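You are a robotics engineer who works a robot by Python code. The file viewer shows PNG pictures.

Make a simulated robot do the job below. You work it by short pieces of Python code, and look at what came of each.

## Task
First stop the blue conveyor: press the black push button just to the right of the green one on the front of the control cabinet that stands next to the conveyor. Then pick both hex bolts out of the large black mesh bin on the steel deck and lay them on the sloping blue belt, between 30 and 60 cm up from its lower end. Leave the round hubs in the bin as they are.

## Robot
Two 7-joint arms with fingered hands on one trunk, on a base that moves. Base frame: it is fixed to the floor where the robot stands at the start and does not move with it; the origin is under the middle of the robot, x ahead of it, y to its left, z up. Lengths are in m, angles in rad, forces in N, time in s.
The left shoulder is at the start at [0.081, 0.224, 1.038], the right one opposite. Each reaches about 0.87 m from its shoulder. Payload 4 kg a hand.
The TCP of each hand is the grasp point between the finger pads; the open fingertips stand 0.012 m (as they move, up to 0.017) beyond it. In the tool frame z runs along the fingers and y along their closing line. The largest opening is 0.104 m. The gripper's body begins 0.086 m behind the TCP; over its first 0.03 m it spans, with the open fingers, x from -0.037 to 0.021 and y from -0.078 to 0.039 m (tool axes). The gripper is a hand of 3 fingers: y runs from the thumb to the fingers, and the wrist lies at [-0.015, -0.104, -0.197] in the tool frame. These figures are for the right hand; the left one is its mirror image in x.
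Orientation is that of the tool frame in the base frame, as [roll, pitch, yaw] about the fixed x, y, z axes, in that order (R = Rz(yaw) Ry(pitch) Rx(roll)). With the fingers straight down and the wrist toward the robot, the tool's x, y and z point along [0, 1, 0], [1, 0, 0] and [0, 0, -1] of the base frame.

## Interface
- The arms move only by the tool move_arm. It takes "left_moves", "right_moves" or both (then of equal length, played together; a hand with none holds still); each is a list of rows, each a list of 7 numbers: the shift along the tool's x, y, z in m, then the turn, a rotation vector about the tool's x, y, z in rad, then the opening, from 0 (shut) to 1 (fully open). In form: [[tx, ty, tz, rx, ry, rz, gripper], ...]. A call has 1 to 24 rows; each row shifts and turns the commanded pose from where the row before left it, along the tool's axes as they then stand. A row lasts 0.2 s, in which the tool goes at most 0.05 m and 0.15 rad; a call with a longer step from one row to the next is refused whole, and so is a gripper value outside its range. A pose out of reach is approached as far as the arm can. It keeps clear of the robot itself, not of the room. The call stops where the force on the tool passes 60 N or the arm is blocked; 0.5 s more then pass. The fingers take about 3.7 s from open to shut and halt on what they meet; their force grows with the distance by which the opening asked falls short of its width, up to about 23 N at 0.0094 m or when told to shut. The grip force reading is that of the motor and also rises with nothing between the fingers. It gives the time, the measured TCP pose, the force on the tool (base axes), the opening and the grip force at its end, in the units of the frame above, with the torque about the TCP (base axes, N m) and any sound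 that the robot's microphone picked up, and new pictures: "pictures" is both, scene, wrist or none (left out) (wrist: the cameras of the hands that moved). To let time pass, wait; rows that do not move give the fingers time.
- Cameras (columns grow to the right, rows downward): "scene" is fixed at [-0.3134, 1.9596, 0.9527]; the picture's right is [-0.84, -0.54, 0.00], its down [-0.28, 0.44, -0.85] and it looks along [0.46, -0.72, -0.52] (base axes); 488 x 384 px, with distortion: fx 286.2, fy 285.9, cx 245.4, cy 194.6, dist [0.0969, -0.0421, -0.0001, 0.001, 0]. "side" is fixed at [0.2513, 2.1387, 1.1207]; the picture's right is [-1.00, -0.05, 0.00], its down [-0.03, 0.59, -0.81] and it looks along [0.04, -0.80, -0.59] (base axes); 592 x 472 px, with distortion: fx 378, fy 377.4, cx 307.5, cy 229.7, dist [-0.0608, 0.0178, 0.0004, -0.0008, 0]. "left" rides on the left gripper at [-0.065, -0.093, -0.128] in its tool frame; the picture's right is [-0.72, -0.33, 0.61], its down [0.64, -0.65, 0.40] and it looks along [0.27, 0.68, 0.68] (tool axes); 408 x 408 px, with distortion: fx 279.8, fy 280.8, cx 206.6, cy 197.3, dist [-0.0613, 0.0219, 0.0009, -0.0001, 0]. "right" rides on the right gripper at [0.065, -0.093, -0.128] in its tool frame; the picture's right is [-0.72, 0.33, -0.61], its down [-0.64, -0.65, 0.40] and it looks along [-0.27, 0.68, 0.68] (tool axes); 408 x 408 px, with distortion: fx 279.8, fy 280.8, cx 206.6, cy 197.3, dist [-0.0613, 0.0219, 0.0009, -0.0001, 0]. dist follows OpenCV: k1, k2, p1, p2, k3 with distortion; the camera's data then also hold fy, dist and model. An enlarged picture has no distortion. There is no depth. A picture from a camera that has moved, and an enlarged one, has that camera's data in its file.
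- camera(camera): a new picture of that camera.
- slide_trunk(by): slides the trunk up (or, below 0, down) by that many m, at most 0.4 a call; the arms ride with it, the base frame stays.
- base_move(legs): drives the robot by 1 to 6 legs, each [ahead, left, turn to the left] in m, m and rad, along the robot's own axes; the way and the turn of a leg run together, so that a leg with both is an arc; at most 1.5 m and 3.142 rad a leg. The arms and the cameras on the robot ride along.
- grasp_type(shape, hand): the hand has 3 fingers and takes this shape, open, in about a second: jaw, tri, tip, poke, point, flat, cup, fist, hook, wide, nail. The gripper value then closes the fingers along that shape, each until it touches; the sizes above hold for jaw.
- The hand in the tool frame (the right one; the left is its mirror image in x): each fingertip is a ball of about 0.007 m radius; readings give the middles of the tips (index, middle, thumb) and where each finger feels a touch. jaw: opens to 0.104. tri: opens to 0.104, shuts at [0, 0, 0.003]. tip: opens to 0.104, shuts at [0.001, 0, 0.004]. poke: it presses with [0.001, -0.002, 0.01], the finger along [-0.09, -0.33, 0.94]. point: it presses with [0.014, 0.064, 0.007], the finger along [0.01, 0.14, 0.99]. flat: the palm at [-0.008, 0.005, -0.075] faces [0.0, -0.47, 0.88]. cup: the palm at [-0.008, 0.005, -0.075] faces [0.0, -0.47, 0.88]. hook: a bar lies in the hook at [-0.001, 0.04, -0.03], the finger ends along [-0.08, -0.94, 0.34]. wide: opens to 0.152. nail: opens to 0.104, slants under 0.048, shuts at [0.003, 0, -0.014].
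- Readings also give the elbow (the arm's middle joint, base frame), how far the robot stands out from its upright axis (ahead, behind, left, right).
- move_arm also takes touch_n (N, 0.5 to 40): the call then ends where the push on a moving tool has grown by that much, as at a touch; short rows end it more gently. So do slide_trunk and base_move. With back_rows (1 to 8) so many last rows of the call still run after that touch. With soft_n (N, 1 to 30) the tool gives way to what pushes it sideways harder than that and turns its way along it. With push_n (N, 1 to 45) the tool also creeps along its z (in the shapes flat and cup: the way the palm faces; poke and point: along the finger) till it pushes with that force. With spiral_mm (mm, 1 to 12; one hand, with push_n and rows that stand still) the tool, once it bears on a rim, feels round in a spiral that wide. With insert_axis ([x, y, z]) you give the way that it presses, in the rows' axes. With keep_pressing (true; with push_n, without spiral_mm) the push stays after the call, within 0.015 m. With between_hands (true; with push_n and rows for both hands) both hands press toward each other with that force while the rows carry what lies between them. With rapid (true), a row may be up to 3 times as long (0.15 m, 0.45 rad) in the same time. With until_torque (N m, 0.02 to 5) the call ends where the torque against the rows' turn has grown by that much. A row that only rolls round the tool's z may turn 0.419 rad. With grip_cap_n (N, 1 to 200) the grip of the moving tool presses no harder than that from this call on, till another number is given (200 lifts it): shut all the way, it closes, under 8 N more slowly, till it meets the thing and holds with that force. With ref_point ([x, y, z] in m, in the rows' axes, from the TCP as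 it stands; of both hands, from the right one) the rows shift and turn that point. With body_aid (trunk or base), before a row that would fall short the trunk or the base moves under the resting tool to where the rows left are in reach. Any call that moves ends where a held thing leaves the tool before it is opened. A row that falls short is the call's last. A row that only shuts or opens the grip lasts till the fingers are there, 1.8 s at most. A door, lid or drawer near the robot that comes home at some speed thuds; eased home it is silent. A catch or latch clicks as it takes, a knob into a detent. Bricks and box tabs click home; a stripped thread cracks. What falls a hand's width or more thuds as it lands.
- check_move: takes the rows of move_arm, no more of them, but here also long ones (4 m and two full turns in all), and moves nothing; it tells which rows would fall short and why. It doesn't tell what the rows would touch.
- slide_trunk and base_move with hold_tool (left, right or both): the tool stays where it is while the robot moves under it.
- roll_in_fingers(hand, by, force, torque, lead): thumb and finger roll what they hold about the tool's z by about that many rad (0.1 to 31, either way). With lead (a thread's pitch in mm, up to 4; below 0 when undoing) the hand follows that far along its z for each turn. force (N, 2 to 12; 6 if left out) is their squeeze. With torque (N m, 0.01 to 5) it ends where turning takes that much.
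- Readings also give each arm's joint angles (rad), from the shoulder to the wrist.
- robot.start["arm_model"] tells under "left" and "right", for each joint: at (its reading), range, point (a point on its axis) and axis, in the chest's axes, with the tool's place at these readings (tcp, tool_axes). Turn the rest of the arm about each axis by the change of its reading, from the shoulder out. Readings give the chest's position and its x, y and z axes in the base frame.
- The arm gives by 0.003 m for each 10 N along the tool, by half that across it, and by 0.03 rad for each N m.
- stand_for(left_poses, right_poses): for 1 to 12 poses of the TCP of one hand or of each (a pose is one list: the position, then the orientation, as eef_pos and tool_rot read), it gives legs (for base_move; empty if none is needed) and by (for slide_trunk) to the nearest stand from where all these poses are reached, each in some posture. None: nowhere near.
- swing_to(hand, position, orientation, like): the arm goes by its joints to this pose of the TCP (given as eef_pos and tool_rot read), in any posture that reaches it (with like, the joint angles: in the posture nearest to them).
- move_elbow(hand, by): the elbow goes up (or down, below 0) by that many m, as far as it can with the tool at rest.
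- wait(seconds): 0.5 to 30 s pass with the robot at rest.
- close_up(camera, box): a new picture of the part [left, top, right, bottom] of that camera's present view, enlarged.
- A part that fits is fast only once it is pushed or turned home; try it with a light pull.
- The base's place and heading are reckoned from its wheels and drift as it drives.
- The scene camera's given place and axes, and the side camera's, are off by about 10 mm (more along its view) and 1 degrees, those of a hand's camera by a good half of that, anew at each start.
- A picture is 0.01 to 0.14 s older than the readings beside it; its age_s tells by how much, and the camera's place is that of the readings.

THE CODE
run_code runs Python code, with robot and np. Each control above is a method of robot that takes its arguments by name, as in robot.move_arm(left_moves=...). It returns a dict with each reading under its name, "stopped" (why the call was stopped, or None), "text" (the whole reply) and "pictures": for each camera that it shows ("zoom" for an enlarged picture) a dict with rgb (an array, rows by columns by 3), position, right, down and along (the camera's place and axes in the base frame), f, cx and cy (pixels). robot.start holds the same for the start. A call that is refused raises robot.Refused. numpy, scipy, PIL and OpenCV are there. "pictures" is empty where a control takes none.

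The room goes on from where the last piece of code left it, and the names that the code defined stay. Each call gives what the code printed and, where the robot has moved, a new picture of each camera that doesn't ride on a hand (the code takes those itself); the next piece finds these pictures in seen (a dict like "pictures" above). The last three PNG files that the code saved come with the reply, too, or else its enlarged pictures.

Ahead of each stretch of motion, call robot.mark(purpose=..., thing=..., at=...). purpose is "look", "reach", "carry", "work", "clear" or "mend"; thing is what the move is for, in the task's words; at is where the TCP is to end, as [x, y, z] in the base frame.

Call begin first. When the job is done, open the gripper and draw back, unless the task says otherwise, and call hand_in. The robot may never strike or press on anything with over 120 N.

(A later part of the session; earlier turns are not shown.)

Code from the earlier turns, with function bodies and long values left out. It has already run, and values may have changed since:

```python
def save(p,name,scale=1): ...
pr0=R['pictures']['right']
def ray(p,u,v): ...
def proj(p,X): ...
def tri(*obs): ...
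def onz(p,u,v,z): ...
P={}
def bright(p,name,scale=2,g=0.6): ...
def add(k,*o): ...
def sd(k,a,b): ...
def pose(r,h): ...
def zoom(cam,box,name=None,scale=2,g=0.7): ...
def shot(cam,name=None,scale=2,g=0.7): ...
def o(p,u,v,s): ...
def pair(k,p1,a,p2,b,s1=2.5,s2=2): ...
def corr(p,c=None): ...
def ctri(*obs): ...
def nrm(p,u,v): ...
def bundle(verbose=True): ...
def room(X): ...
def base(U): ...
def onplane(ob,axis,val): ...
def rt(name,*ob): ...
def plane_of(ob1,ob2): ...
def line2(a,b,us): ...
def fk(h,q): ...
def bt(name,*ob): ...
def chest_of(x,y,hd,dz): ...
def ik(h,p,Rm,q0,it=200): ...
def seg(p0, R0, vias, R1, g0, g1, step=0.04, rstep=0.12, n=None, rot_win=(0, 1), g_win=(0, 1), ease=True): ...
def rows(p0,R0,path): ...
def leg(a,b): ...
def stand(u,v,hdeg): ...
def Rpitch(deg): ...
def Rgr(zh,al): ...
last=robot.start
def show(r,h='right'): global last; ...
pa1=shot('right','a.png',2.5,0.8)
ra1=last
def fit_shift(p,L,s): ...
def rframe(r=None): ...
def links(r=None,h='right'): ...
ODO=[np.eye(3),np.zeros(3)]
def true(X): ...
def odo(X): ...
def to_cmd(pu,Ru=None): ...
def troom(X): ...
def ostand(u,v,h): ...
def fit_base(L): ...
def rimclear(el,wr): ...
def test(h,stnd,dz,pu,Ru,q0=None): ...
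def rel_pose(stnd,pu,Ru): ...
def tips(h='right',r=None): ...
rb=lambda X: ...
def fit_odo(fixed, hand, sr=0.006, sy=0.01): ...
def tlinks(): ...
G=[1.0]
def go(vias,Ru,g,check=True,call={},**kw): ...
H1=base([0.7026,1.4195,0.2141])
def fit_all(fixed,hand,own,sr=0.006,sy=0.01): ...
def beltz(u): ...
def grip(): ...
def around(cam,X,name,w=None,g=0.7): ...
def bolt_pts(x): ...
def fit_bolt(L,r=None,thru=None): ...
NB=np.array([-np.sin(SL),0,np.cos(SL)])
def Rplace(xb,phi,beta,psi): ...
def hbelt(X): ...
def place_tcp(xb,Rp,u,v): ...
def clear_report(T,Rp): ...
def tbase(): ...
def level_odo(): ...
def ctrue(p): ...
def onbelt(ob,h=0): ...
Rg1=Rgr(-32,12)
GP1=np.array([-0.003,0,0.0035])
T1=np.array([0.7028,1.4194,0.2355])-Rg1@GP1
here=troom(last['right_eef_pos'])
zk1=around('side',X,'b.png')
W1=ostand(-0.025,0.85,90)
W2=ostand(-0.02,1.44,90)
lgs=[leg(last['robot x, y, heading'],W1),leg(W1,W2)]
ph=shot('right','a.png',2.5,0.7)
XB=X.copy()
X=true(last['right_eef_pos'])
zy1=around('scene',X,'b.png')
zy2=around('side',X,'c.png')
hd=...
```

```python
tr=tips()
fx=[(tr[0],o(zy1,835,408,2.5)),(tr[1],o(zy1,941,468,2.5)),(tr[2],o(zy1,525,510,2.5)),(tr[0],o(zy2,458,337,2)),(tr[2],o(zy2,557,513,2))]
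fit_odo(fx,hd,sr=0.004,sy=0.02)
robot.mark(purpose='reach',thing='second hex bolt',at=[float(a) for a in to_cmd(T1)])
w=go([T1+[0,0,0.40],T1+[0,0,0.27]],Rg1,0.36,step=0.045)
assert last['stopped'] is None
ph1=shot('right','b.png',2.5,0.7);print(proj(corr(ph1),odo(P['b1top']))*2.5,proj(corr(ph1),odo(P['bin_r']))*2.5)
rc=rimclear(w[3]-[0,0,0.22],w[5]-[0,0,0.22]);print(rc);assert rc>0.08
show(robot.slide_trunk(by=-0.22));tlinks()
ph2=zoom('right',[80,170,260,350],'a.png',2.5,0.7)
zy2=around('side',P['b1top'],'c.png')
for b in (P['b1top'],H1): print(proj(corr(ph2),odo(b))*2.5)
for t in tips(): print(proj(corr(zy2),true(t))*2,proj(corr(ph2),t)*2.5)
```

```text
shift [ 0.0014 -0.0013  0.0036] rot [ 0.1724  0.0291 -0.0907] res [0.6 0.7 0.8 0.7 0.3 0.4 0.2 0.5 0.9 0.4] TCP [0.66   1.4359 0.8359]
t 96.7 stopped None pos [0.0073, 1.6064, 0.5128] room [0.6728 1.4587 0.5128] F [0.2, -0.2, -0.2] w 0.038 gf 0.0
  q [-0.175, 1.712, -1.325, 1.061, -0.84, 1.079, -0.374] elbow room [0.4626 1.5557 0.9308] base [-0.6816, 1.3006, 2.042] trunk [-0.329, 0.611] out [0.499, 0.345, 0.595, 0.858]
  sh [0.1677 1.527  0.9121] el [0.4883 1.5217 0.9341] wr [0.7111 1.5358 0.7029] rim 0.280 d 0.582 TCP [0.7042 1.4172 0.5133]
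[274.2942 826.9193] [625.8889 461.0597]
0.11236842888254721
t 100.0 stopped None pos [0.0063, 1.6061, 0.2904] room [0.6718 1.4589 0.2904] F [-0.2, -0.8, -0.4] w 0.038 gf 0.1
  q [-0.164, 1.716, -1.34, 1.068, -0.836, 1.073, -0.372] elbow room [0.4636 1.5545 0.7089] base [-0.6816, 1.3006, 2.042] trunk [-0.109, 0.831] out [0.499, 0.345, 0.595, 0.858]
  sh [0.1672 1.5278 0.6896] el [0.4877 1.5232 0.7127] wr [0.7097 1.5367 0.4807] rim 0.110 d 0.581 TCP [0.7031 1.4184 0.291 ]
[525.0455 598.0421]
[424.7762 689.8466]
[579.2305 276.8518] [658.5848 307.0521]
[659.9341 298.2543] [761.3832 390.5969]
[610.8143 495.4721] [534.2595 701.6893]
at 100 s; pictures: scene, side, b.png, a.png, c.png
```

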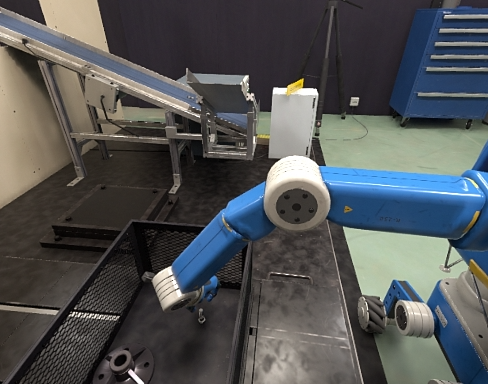

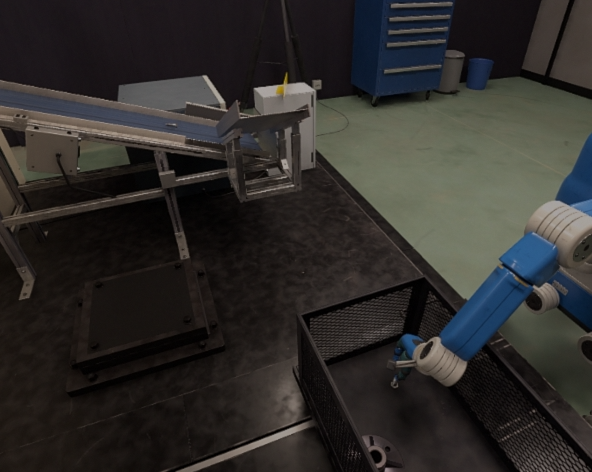

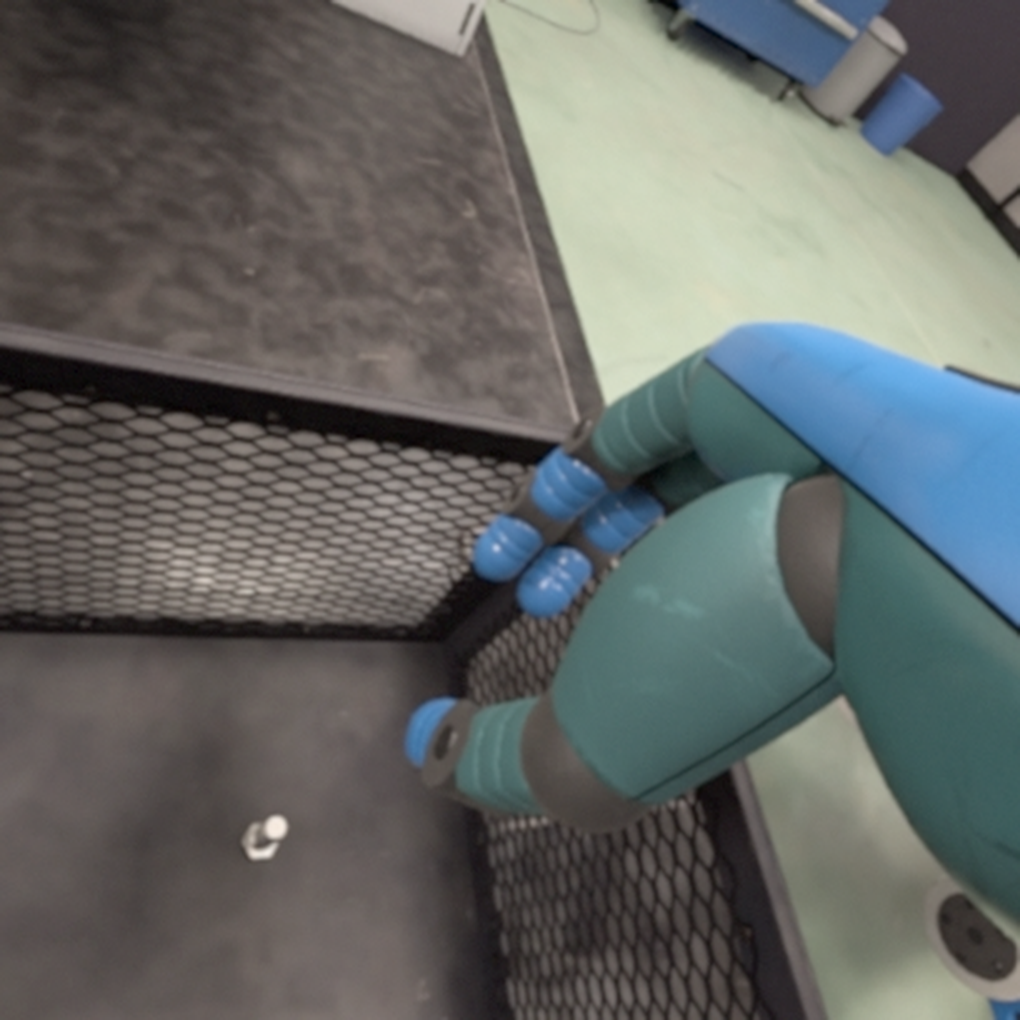

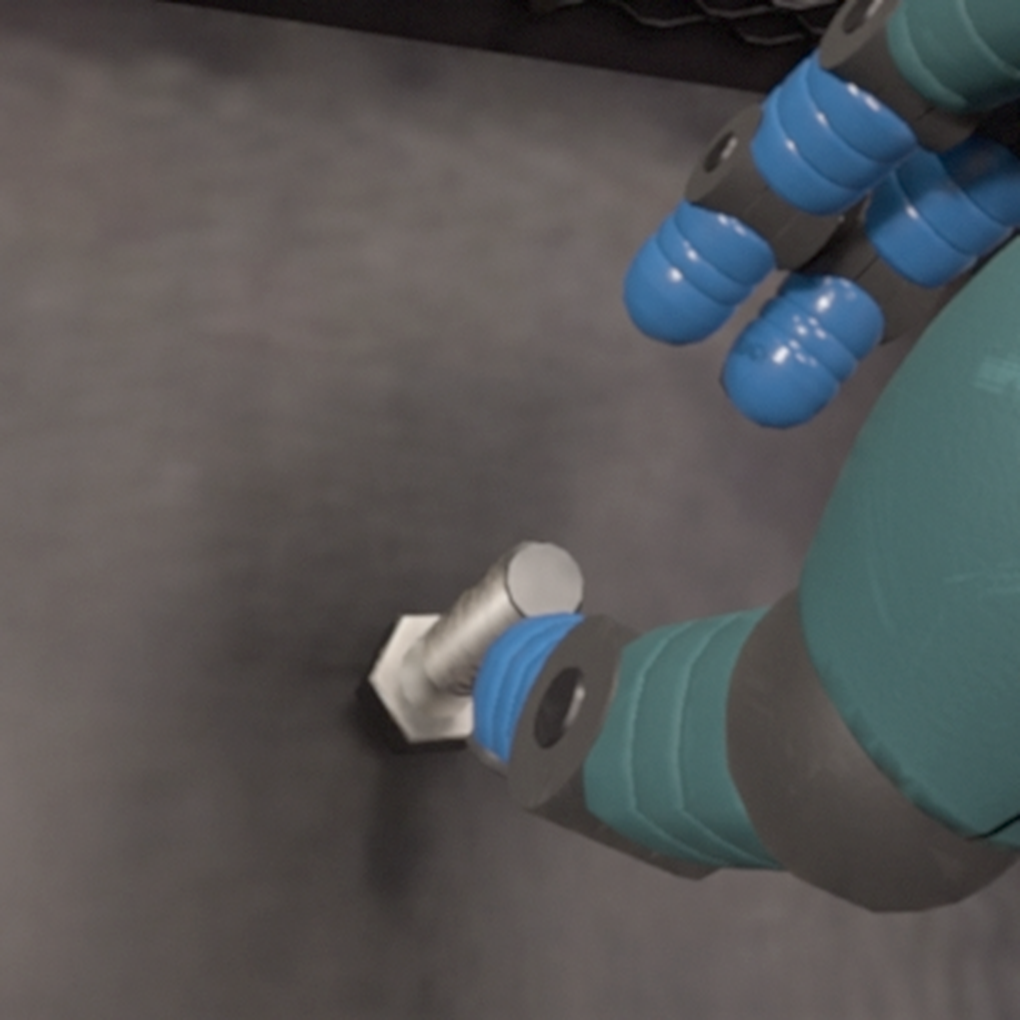

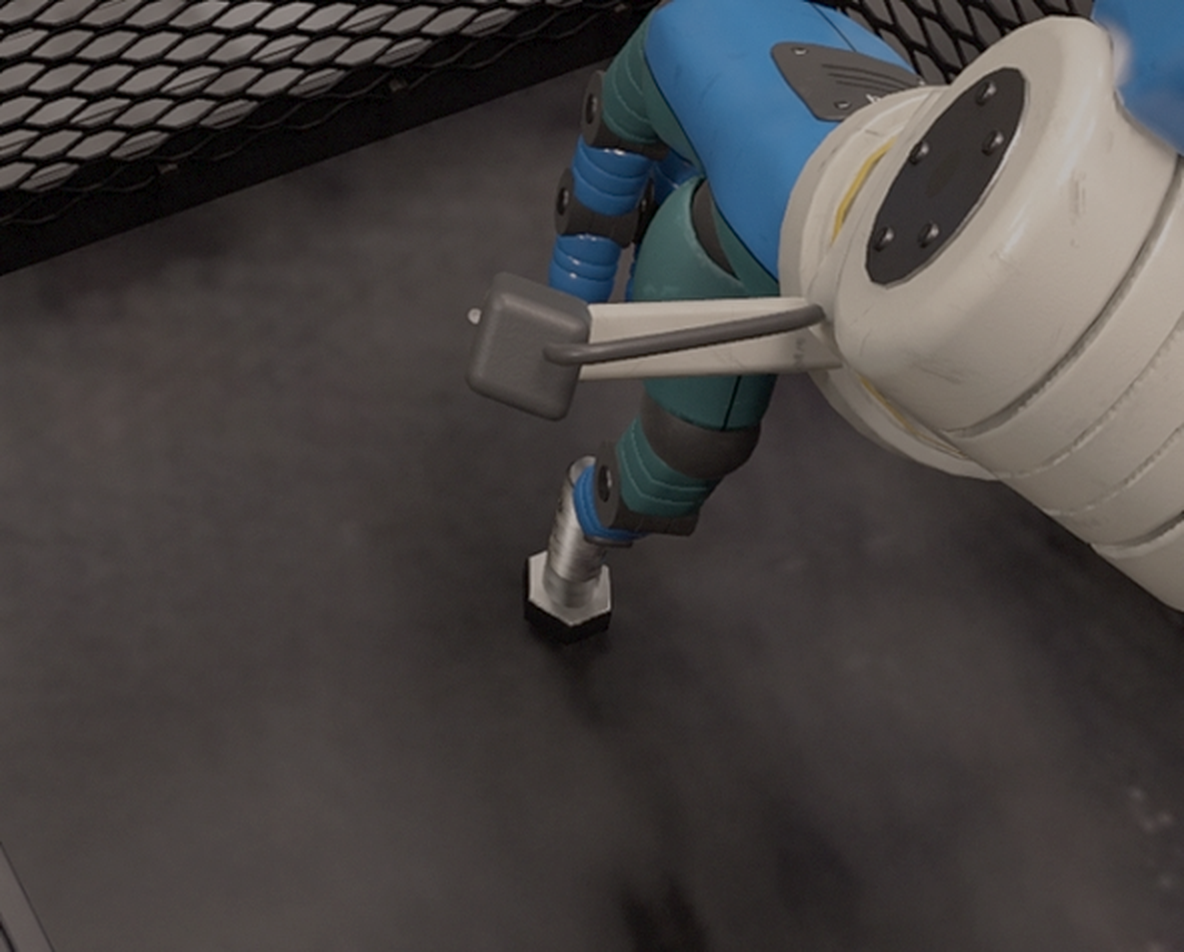

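```python
def camrel(pic,r=None):
    p,Rm=pose(last if r is None else r,'right');print(Rm.T@(pic['position']-p),Rm.T@pic['along'],Rm.T@pic['right'])
camrel(ph2);camrel(pr0,robot.start);camrel(pa1,ra1)
r=robot.camera(camera='right');print(r.keys());camrel(r['pictures']['right'])
print(ph2['f'],ph2['cx'],ph2['cy'],last['right_fingertips'])
```

```text
[ 0.0651 -0.0924 -0.1302] [-0.2682  0.6845  0.6779] [-0.7195  0.3256 -0.6133]
[ 0.0636 -0.0925 -0.129 ] [-0.2714  0.6829  0.6782] [-0.7181  0.3255 -0.6151]
[ 0.065  -0.0924 -0.1289] [-0.2688  0.684   0.6782] [-0.7201  0.325  -0.6132]
dict_keys(['stopped', 'text', 'taken', 'pictures'])
[ 0.0651 -0.0924 -0.1302] [-0.2682  0.6845  0.6779] [-0.7195  0.3256 -0.6133]
619.6 287.5 61.7 [[0.006, 0.0248, 0.0035], [-0.0121, 0.0257, 0.0042], [-0.0001, -0.0262, 0.0027]]
at 100 s; pictures: none, as the robot has not moved
```

```python
w=go([T1+[0,0,0.03],T1],Rg1,0.32,step=0.015)
ph3=zoom('right',[140,180,270,310],'a.png',2.5,0.7);zy2=around('side',P['b1top'],'c.png');zy1=around('scene',P['b1top'],'b.png')
p,Rm=pose(last,'right');print('bolt in tool',Rm.T@(to_cmd([0.7028,1.4194,0.2355])-p),last['right_fingertips']);camrel(ph3)
for b in (P['b1top'],H1): print(proj(corr(ph3),odo(b))*2.5)
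for t in tips(): print(proj(corr(zy1),true(t))*2.5,proj(corr(zy2),true(t))*2,proj(corr(ph3),t)*2.5)
```

```text
t 101.6 stopped None pos [0.0094, 1.6055, 0.2392] room [0.6743 1.457  0.2392] F [0.0, -0.5, 0.0] w 0.0335 gf 0.2
  q [-0.126, 1.543, -1.342, 0.885, -0.89, 1.096, -0.365] elbow room [0.4605 1.5521 0.6566] base [-0.6816, 1.3006, 2.042] trunk [-0.109, 0.831] out [0.499, 0.345, 0.595, 0.86]
  sh [0.1675 1.53   0.6893] el [0.4872 1.5215 0.6572] wr [0.7121 1.5371 0.4281] rim 0.074 d 0.604 TCP [0.7056 1.4167 0.2397]
bolt in tool [-0.0046 -0.0008  0.0034] [[0.0067, 0.0237, 0.0048], [-0.0112, 0.0241, 0.0039], [0.0006, -0.0255, 0.0028]]
[ 0.0651 -0.0923 -0.1299] [-0.2657  0.6839  0.6795] [-0.7194  0.3286 -0.6119]
[543.6478 558.7459]
[332.7331 746.4707]
[675.4733 446.2393] [529.346  419.2163] [427.0784 360.4249]
[743.5031 505.3106] [609.0707 438.0998] [579.5903 475.1515]
[505.395  640.4305] [558.483  627.3076] [266.9478 890.9748]
at 102 s; pictures: scene, side, a.png, c.png, b.png
```

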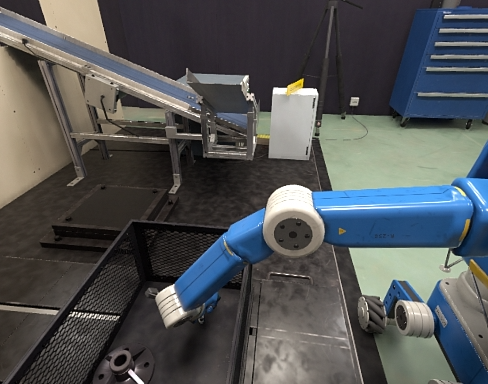

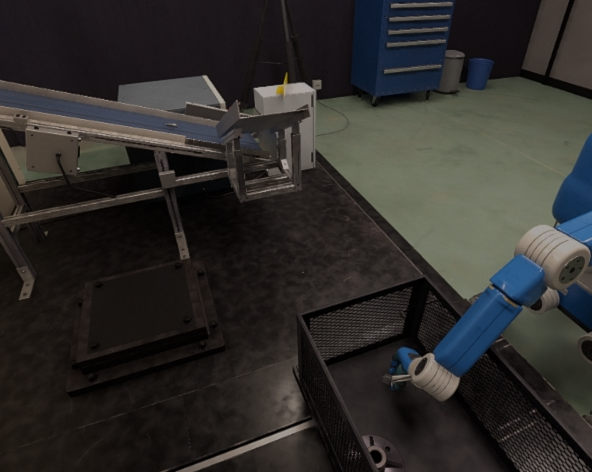

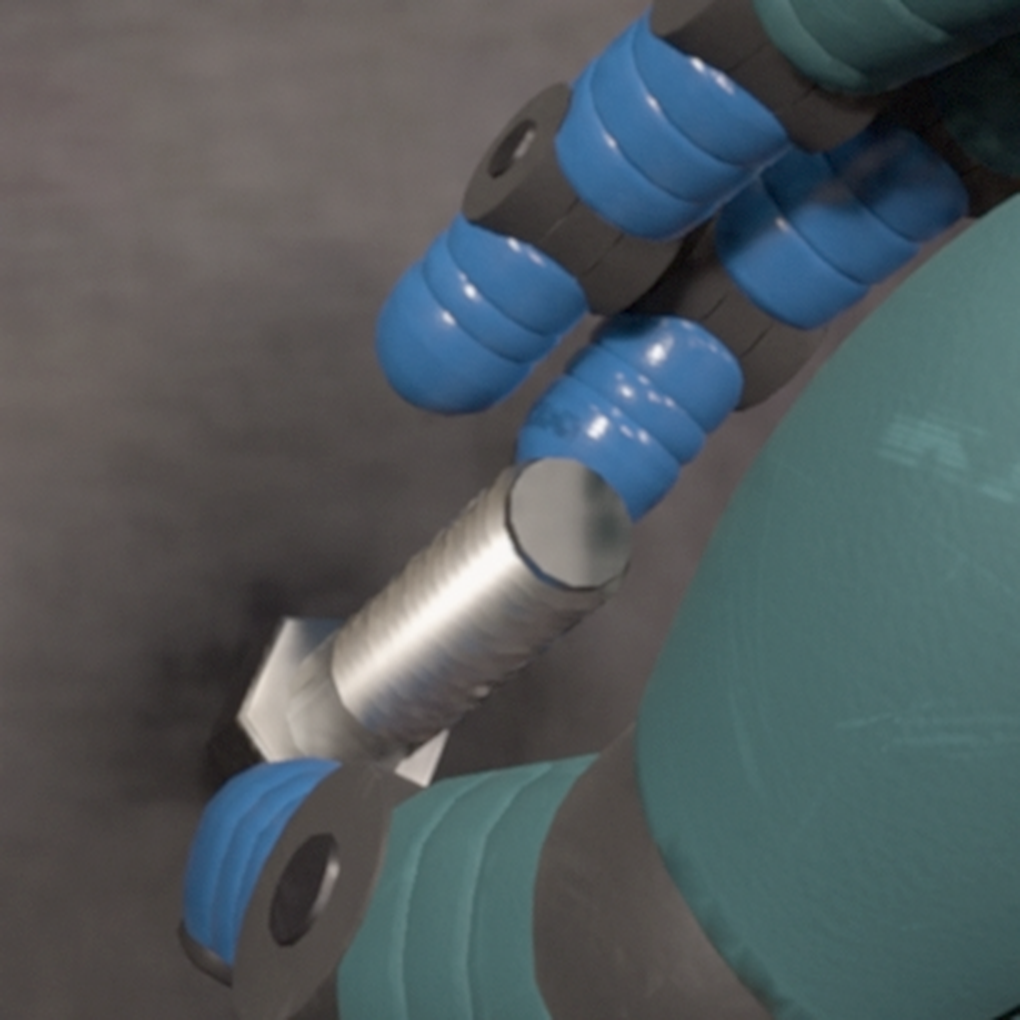

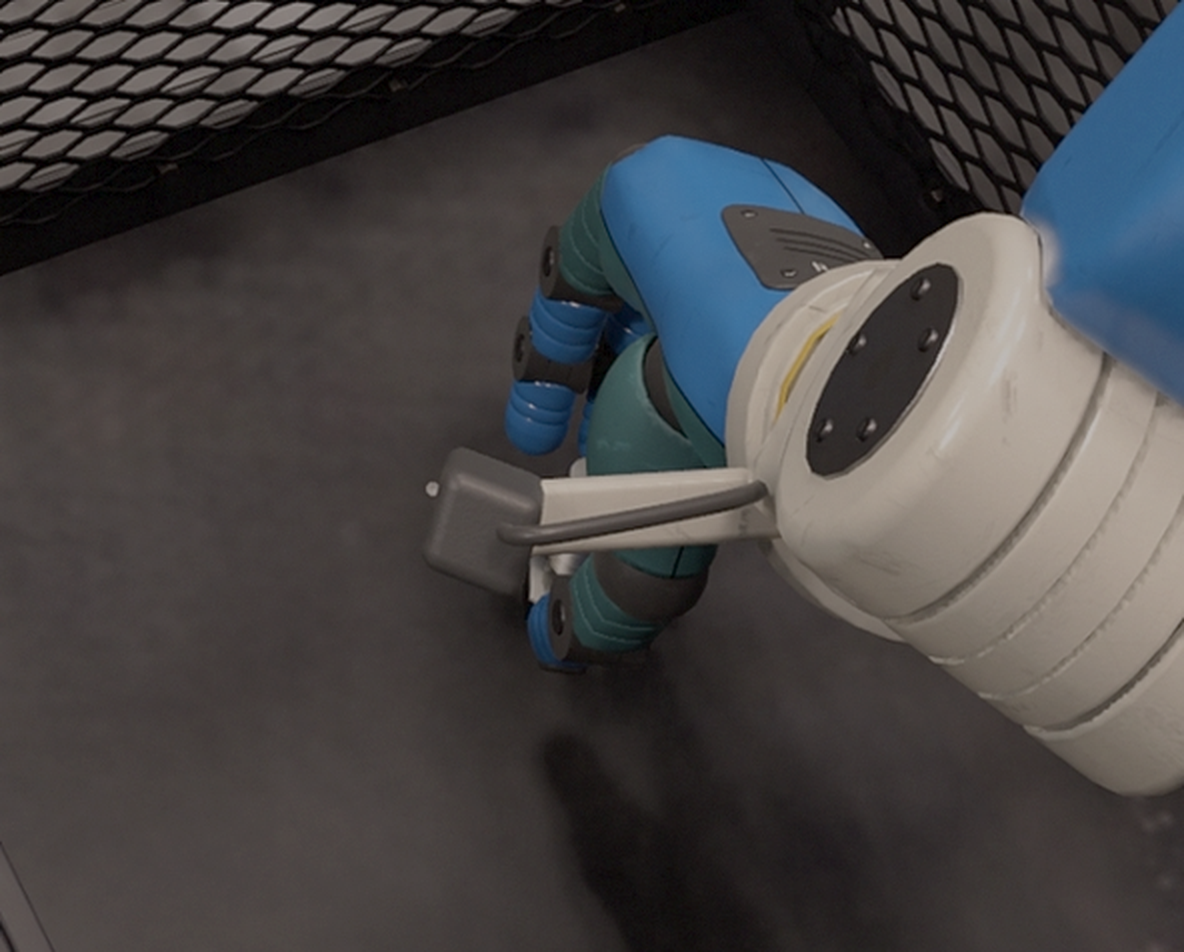

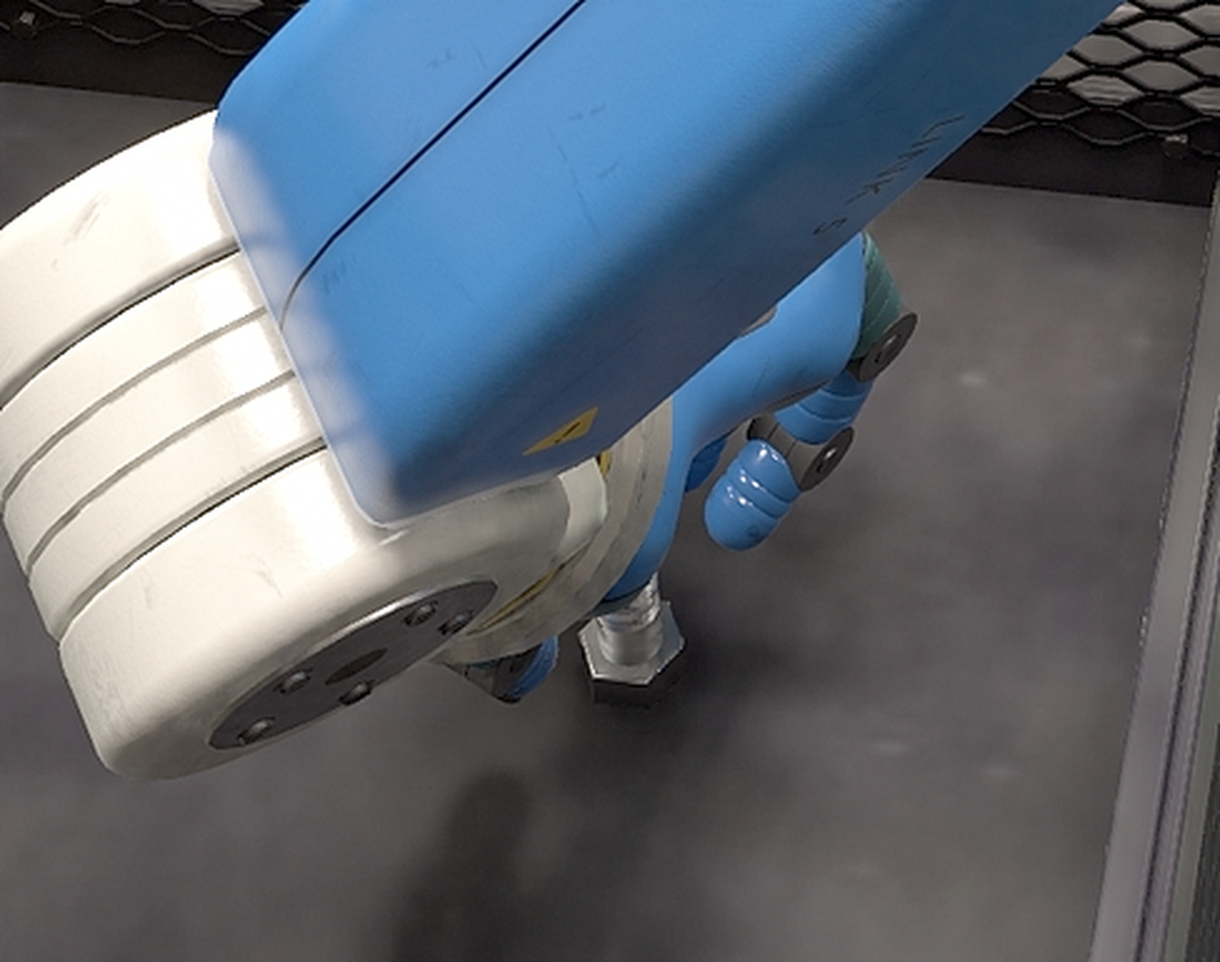

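```python
show(robot.move_arm(right_moves=[[-0.0015,0,0,0,0,0,0.26],[0,0,0,0,0,0,0],[0,0,0,0,0,0,0]],grip_cap_n=10));G[0]=0;grip()
ph4=zoom('right',[140,190,270,320],'b.png',2.5,0.7)
tc_=last.get('right_touch')
if tc_ and len([t for t in tc_ if t])==3 and last['right_grip_width']>0.001:
    robot.mark(purpose='carry',thing='second hex bolt',at=[float(a) for a in to_cmd([1.09,0.17,0.523])])
    show(robot.slide_trunk(by=0.19));tlinks();grip()
    ph5=zoom('right',[140,190,270,320],'a.png',2.5,0.7)
    zy1=around('scene',true(last['right_eef_pos']),'c.png')
```

```text
t 103.8 stopped None pos [0.0069, 1.6041, 0.2397] room [0.6715 1.4568 0.2397] F [-0.8, 0.2, 0.6] w 0.0062 gf 7.4
  q [-0.126, 1.548, -1.342, 0.902, -0.894, 1.089, -0.356] elbow room [0.4586 1.5547 0.6578] base [-0.6816, 1.3006, 2.042] trunk [-0.109, 0.831] out [0.499, 0.345, 0.595, 0.857]
[[0.0064, 0.0065, 0.0038], [-0.011, 0.0093, 0.0042], [-0.0001, -0.0107, 0.0027]] [[0.0029, 0.0037, 0.0029], [-0.0069, 0.0051, 0.0037], [-0.0009, -0.0047, 0.0021]] None
t 106.8 stopped None pos [0.0064, 1.6047, 0.4281] room [0.6713 1.4576 0.4281] F [0.7, -0.1, 0.1] w 0.0054 gf 8.6
  q [-0.126, 1.545, -1.337, 0.895, -0.895, 1.094, -0.36] elbow room [0.4604 1.551  0.8457] base [-0.6816, 1.3006, 2.042] trunk [-0.299, 0.641] out [0.499, 0.345, 0.595, 0.857]
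  sh [0.1665 1.5277 0.8795] el [0.4862 1.5193 0.848 ] wr [0.7094 1.5365 0.6173] rim 0.206 d 0.603 TCP [0.7026 1.4165 0.4286]
[[0.0057, 0.0074, 0.0031], [-0.0123, 0.0074, 0.0029], [-0.0001, -0.0107, 0.0027]] [[0.0016, 0.0038, 0.0032], [-0.0077, 0.0048, 0.0043], [-0.0021, -0.0049, 0.0024]] None
at 107 s; pictures: scene, side, b.png, a.png, c.png
```

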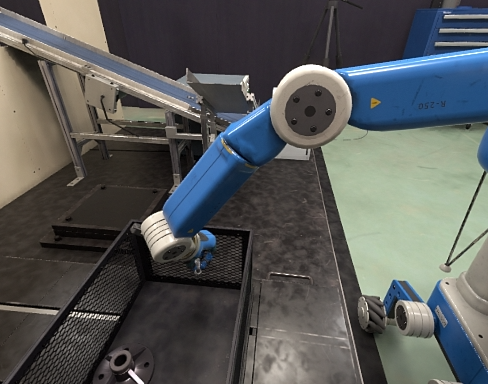

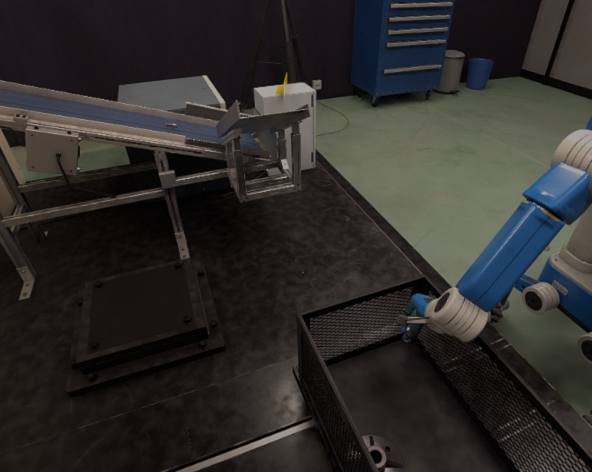

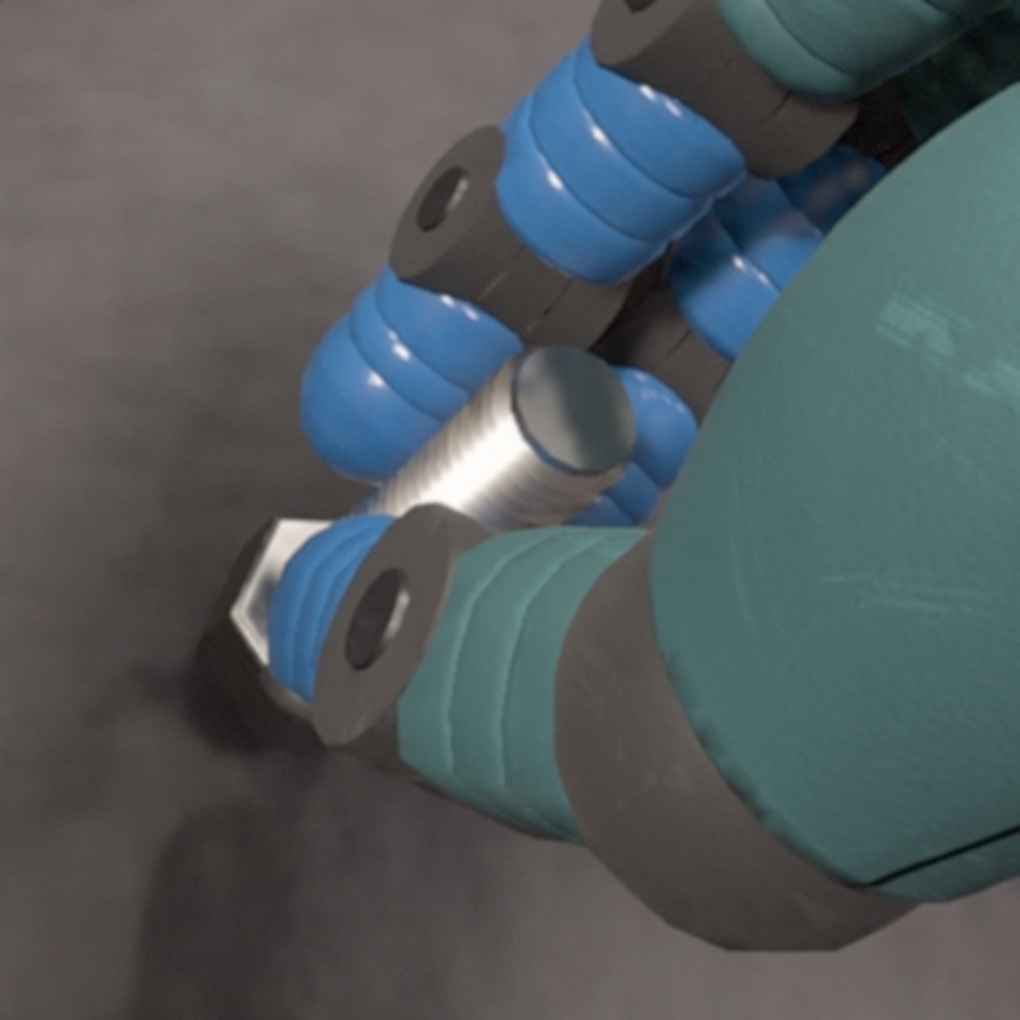

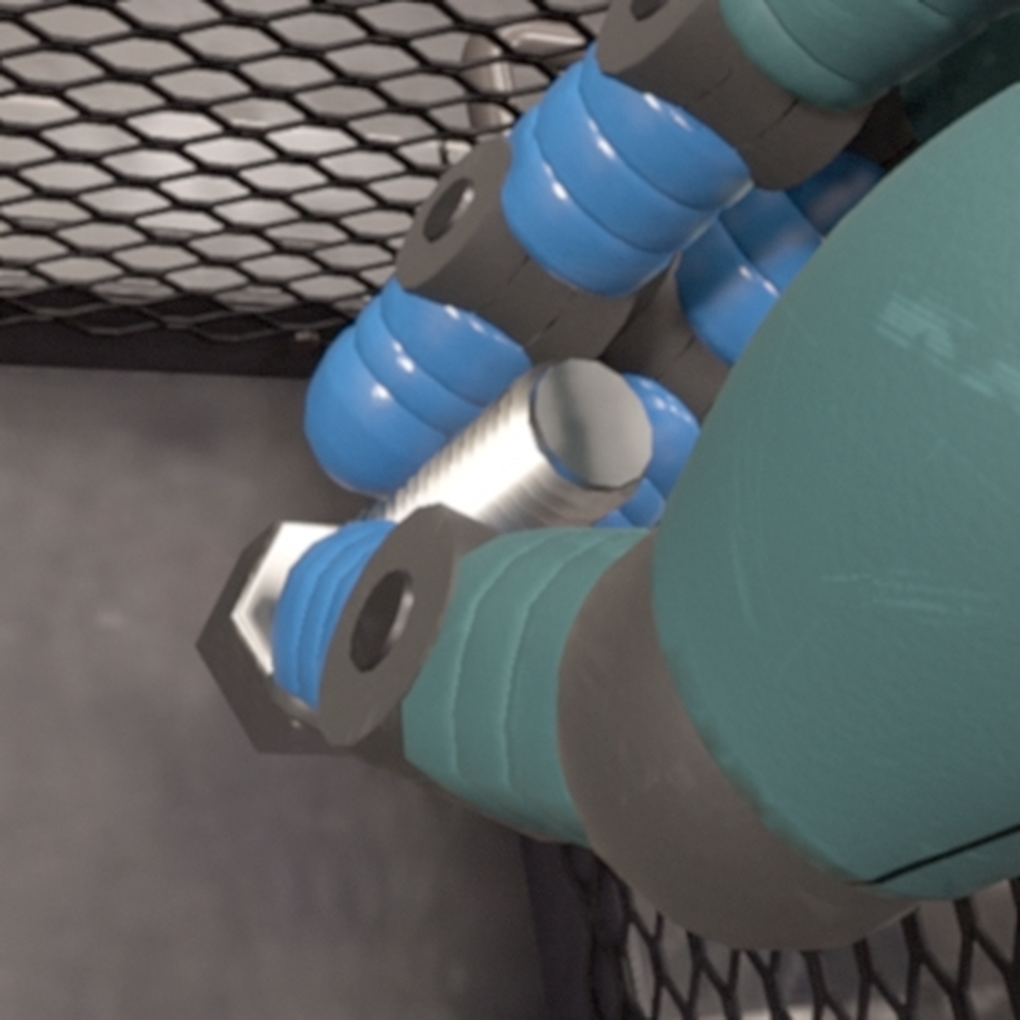

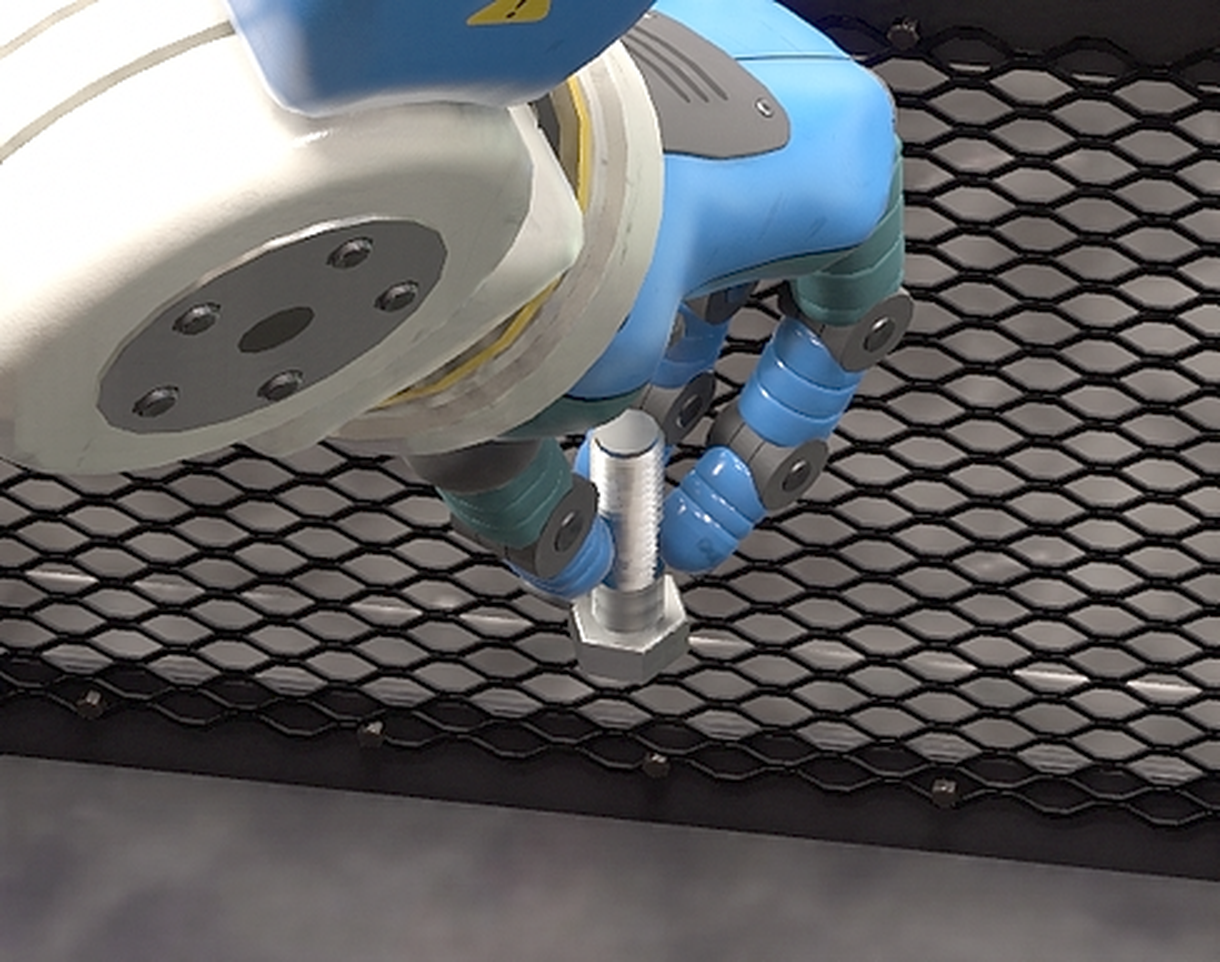

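```python
xb=fit_bolt([('tip',o(ph5,593,425,2.5)),('t0',o(ph5,232,615,2.5)),('t1',o(ph5,281,522,2.5)),('b0',o(ph5,196,646,2.5)),('b5',o(ph5,255,752,2.5)),('tip',o(zy1,627,432,2.5)),('hc',o(zy1,629,612,2.5))],thru=[-0.0025,0.0,0.003])
Rp=Rplace(xb,11,29,12);TP=place_tcp(xb,Rp,1.11,0.175);print(TP);clear_report(TP,Rp)
robot.mark(purpose='carry',thing='second hex bolt',at=[float(a) for a in to_cmd(TP)])
here=troom(last['right_eef_pos'])
w=go([here+[0,0,0.22],[0.645,1.37,0.842]],Rp,0,step=0.042,rstep=0.1,rot_win=(0.12,1));grip()
assert last['stopped'] is None and last.get('right_touch') and troom(last['right_eef_pos'])[2]>0.83
W1=ostand(-0.045,0.85,90);W2=ostand(0.338,0.28,90)
lgs=[leg(last['robot x, y, heading'],W1),leg(W1,W2)];print(lgs)
show(robot.base_move(legs=lgs));tlinks();tbase();grip()
ph7=shot('right','a.png',2.5,0.7)
X=true(last['right_eef_pos'])
zy1=around('scene',X,'b.png');zy2=around('side',X,'c.png')
for t in tips(): print(proj(corr(zy1),true(t))*2.5,proj(corr(zy2),true(t))*2)
```

```text
cost 16.6903737291635 tip [-0.0009  0.0023 -0.0196] head end [-0.0076 -0.001   0.0268] axis [-0.1426 -0.0702  0.9873] corner dir [ 0.8901 -0.4454  0.0969]
[1.1039 0.175  0.5293]
   index [1.109 0.169 0.524] clear 0.0040
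   middle [1.096 0.164 0.534] clear 0.0182
   thumb [1.098 0.184 0.527] clear 0.0110
   thumb base [1.13  0.228 0.59 ] clear 0.0468
   camera [1.194 0.329 0.61 ] clear 0.0405
   wrist [1.155 0.307 0.701] clear 0.1035
t 110.8 stopped None pos [-0.0279, 1.5372, 0.8423] room [0.6121 1.4104 0.8423] F [0.4, -0.9, -0.8] w 0.0041 gf 9.7
  q [-0.127, 2.478, -1.632, 1.356, -0.691, 1.353, -2.025] elbow room [0.3607 1.5733 1.1161] base [-0.6816, 1.3006, 2.042] trunk [-0.299, 0.641] out [0.499, 0.345, 0.595, 0.796]
  sh [0.171  1.5262 0.8808] el [0.3876 1.5463 1.1174] wr [0.6894 1.5037 1.0154] rim 0.571 d 0.536 TCP [0.6417 1.3698 0.8427]
[[0.0063, 0.0051, 0.003], [-0.0121, 0.0078, 0.0044], [-0.0004, -0.0104, 0.0019]] [[0.0016, 0.0038, 0.0034], [-0.0073, 0.0048, 0.0043], [-0.0027, -0.0051, 0.0023]] None
[[-0.6062819510878309, -0.0023231870693115266, -0.00460029410685836], [-0.5699927152095865, -0.38300216939229015, 0.0]]
t 117.3 stopped None pos [0.8247, 0.7031, 0.8427] room [1.042  0.2978 0.8427] F [0.0, 0.8, -0.4] w 0.0026 gf 9.6
  q [-0.127, 2.421, -1.627, 1.3, -0.689, 1.365, -2.026] elbow room [0.8    0.4546 1.1022] base [0.1748, 0.4487, 2.068] trunk [-0.299, 0.641] out [0.499, 0.339, 0.601, 0.796]
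  sh [0.5409 0.3827 0.8826] el [0.767  0.4078 1.1096] wr [1.0713 0.3764 1.0109] rim 0.680 d 0.546 TCP [1.0279 0.2413 0.838 ]
base true [ 0.3329  0.3102 -0.0043] 91.75303137541502
[[0.0063, 0.0051, 0.003], [-0.0121, 0.0078, 0.0044], [-0.0004, -0.0094, 0.0024]] [[0.0013, 0.0044, 0.0029], [-0.0083, 0.0046, 0.0041], [-0.0022, -0.0053, 0.0026]] None
[603.574  503.0572] [587.8606 508.95  ]
[646.9466 472.9606] [622.5165 470.7459]
[623.5003 492.433 ] [622.2166 498.742 ]
at 117 s; pictures: scene, side, a.png, b.png, c.png
```

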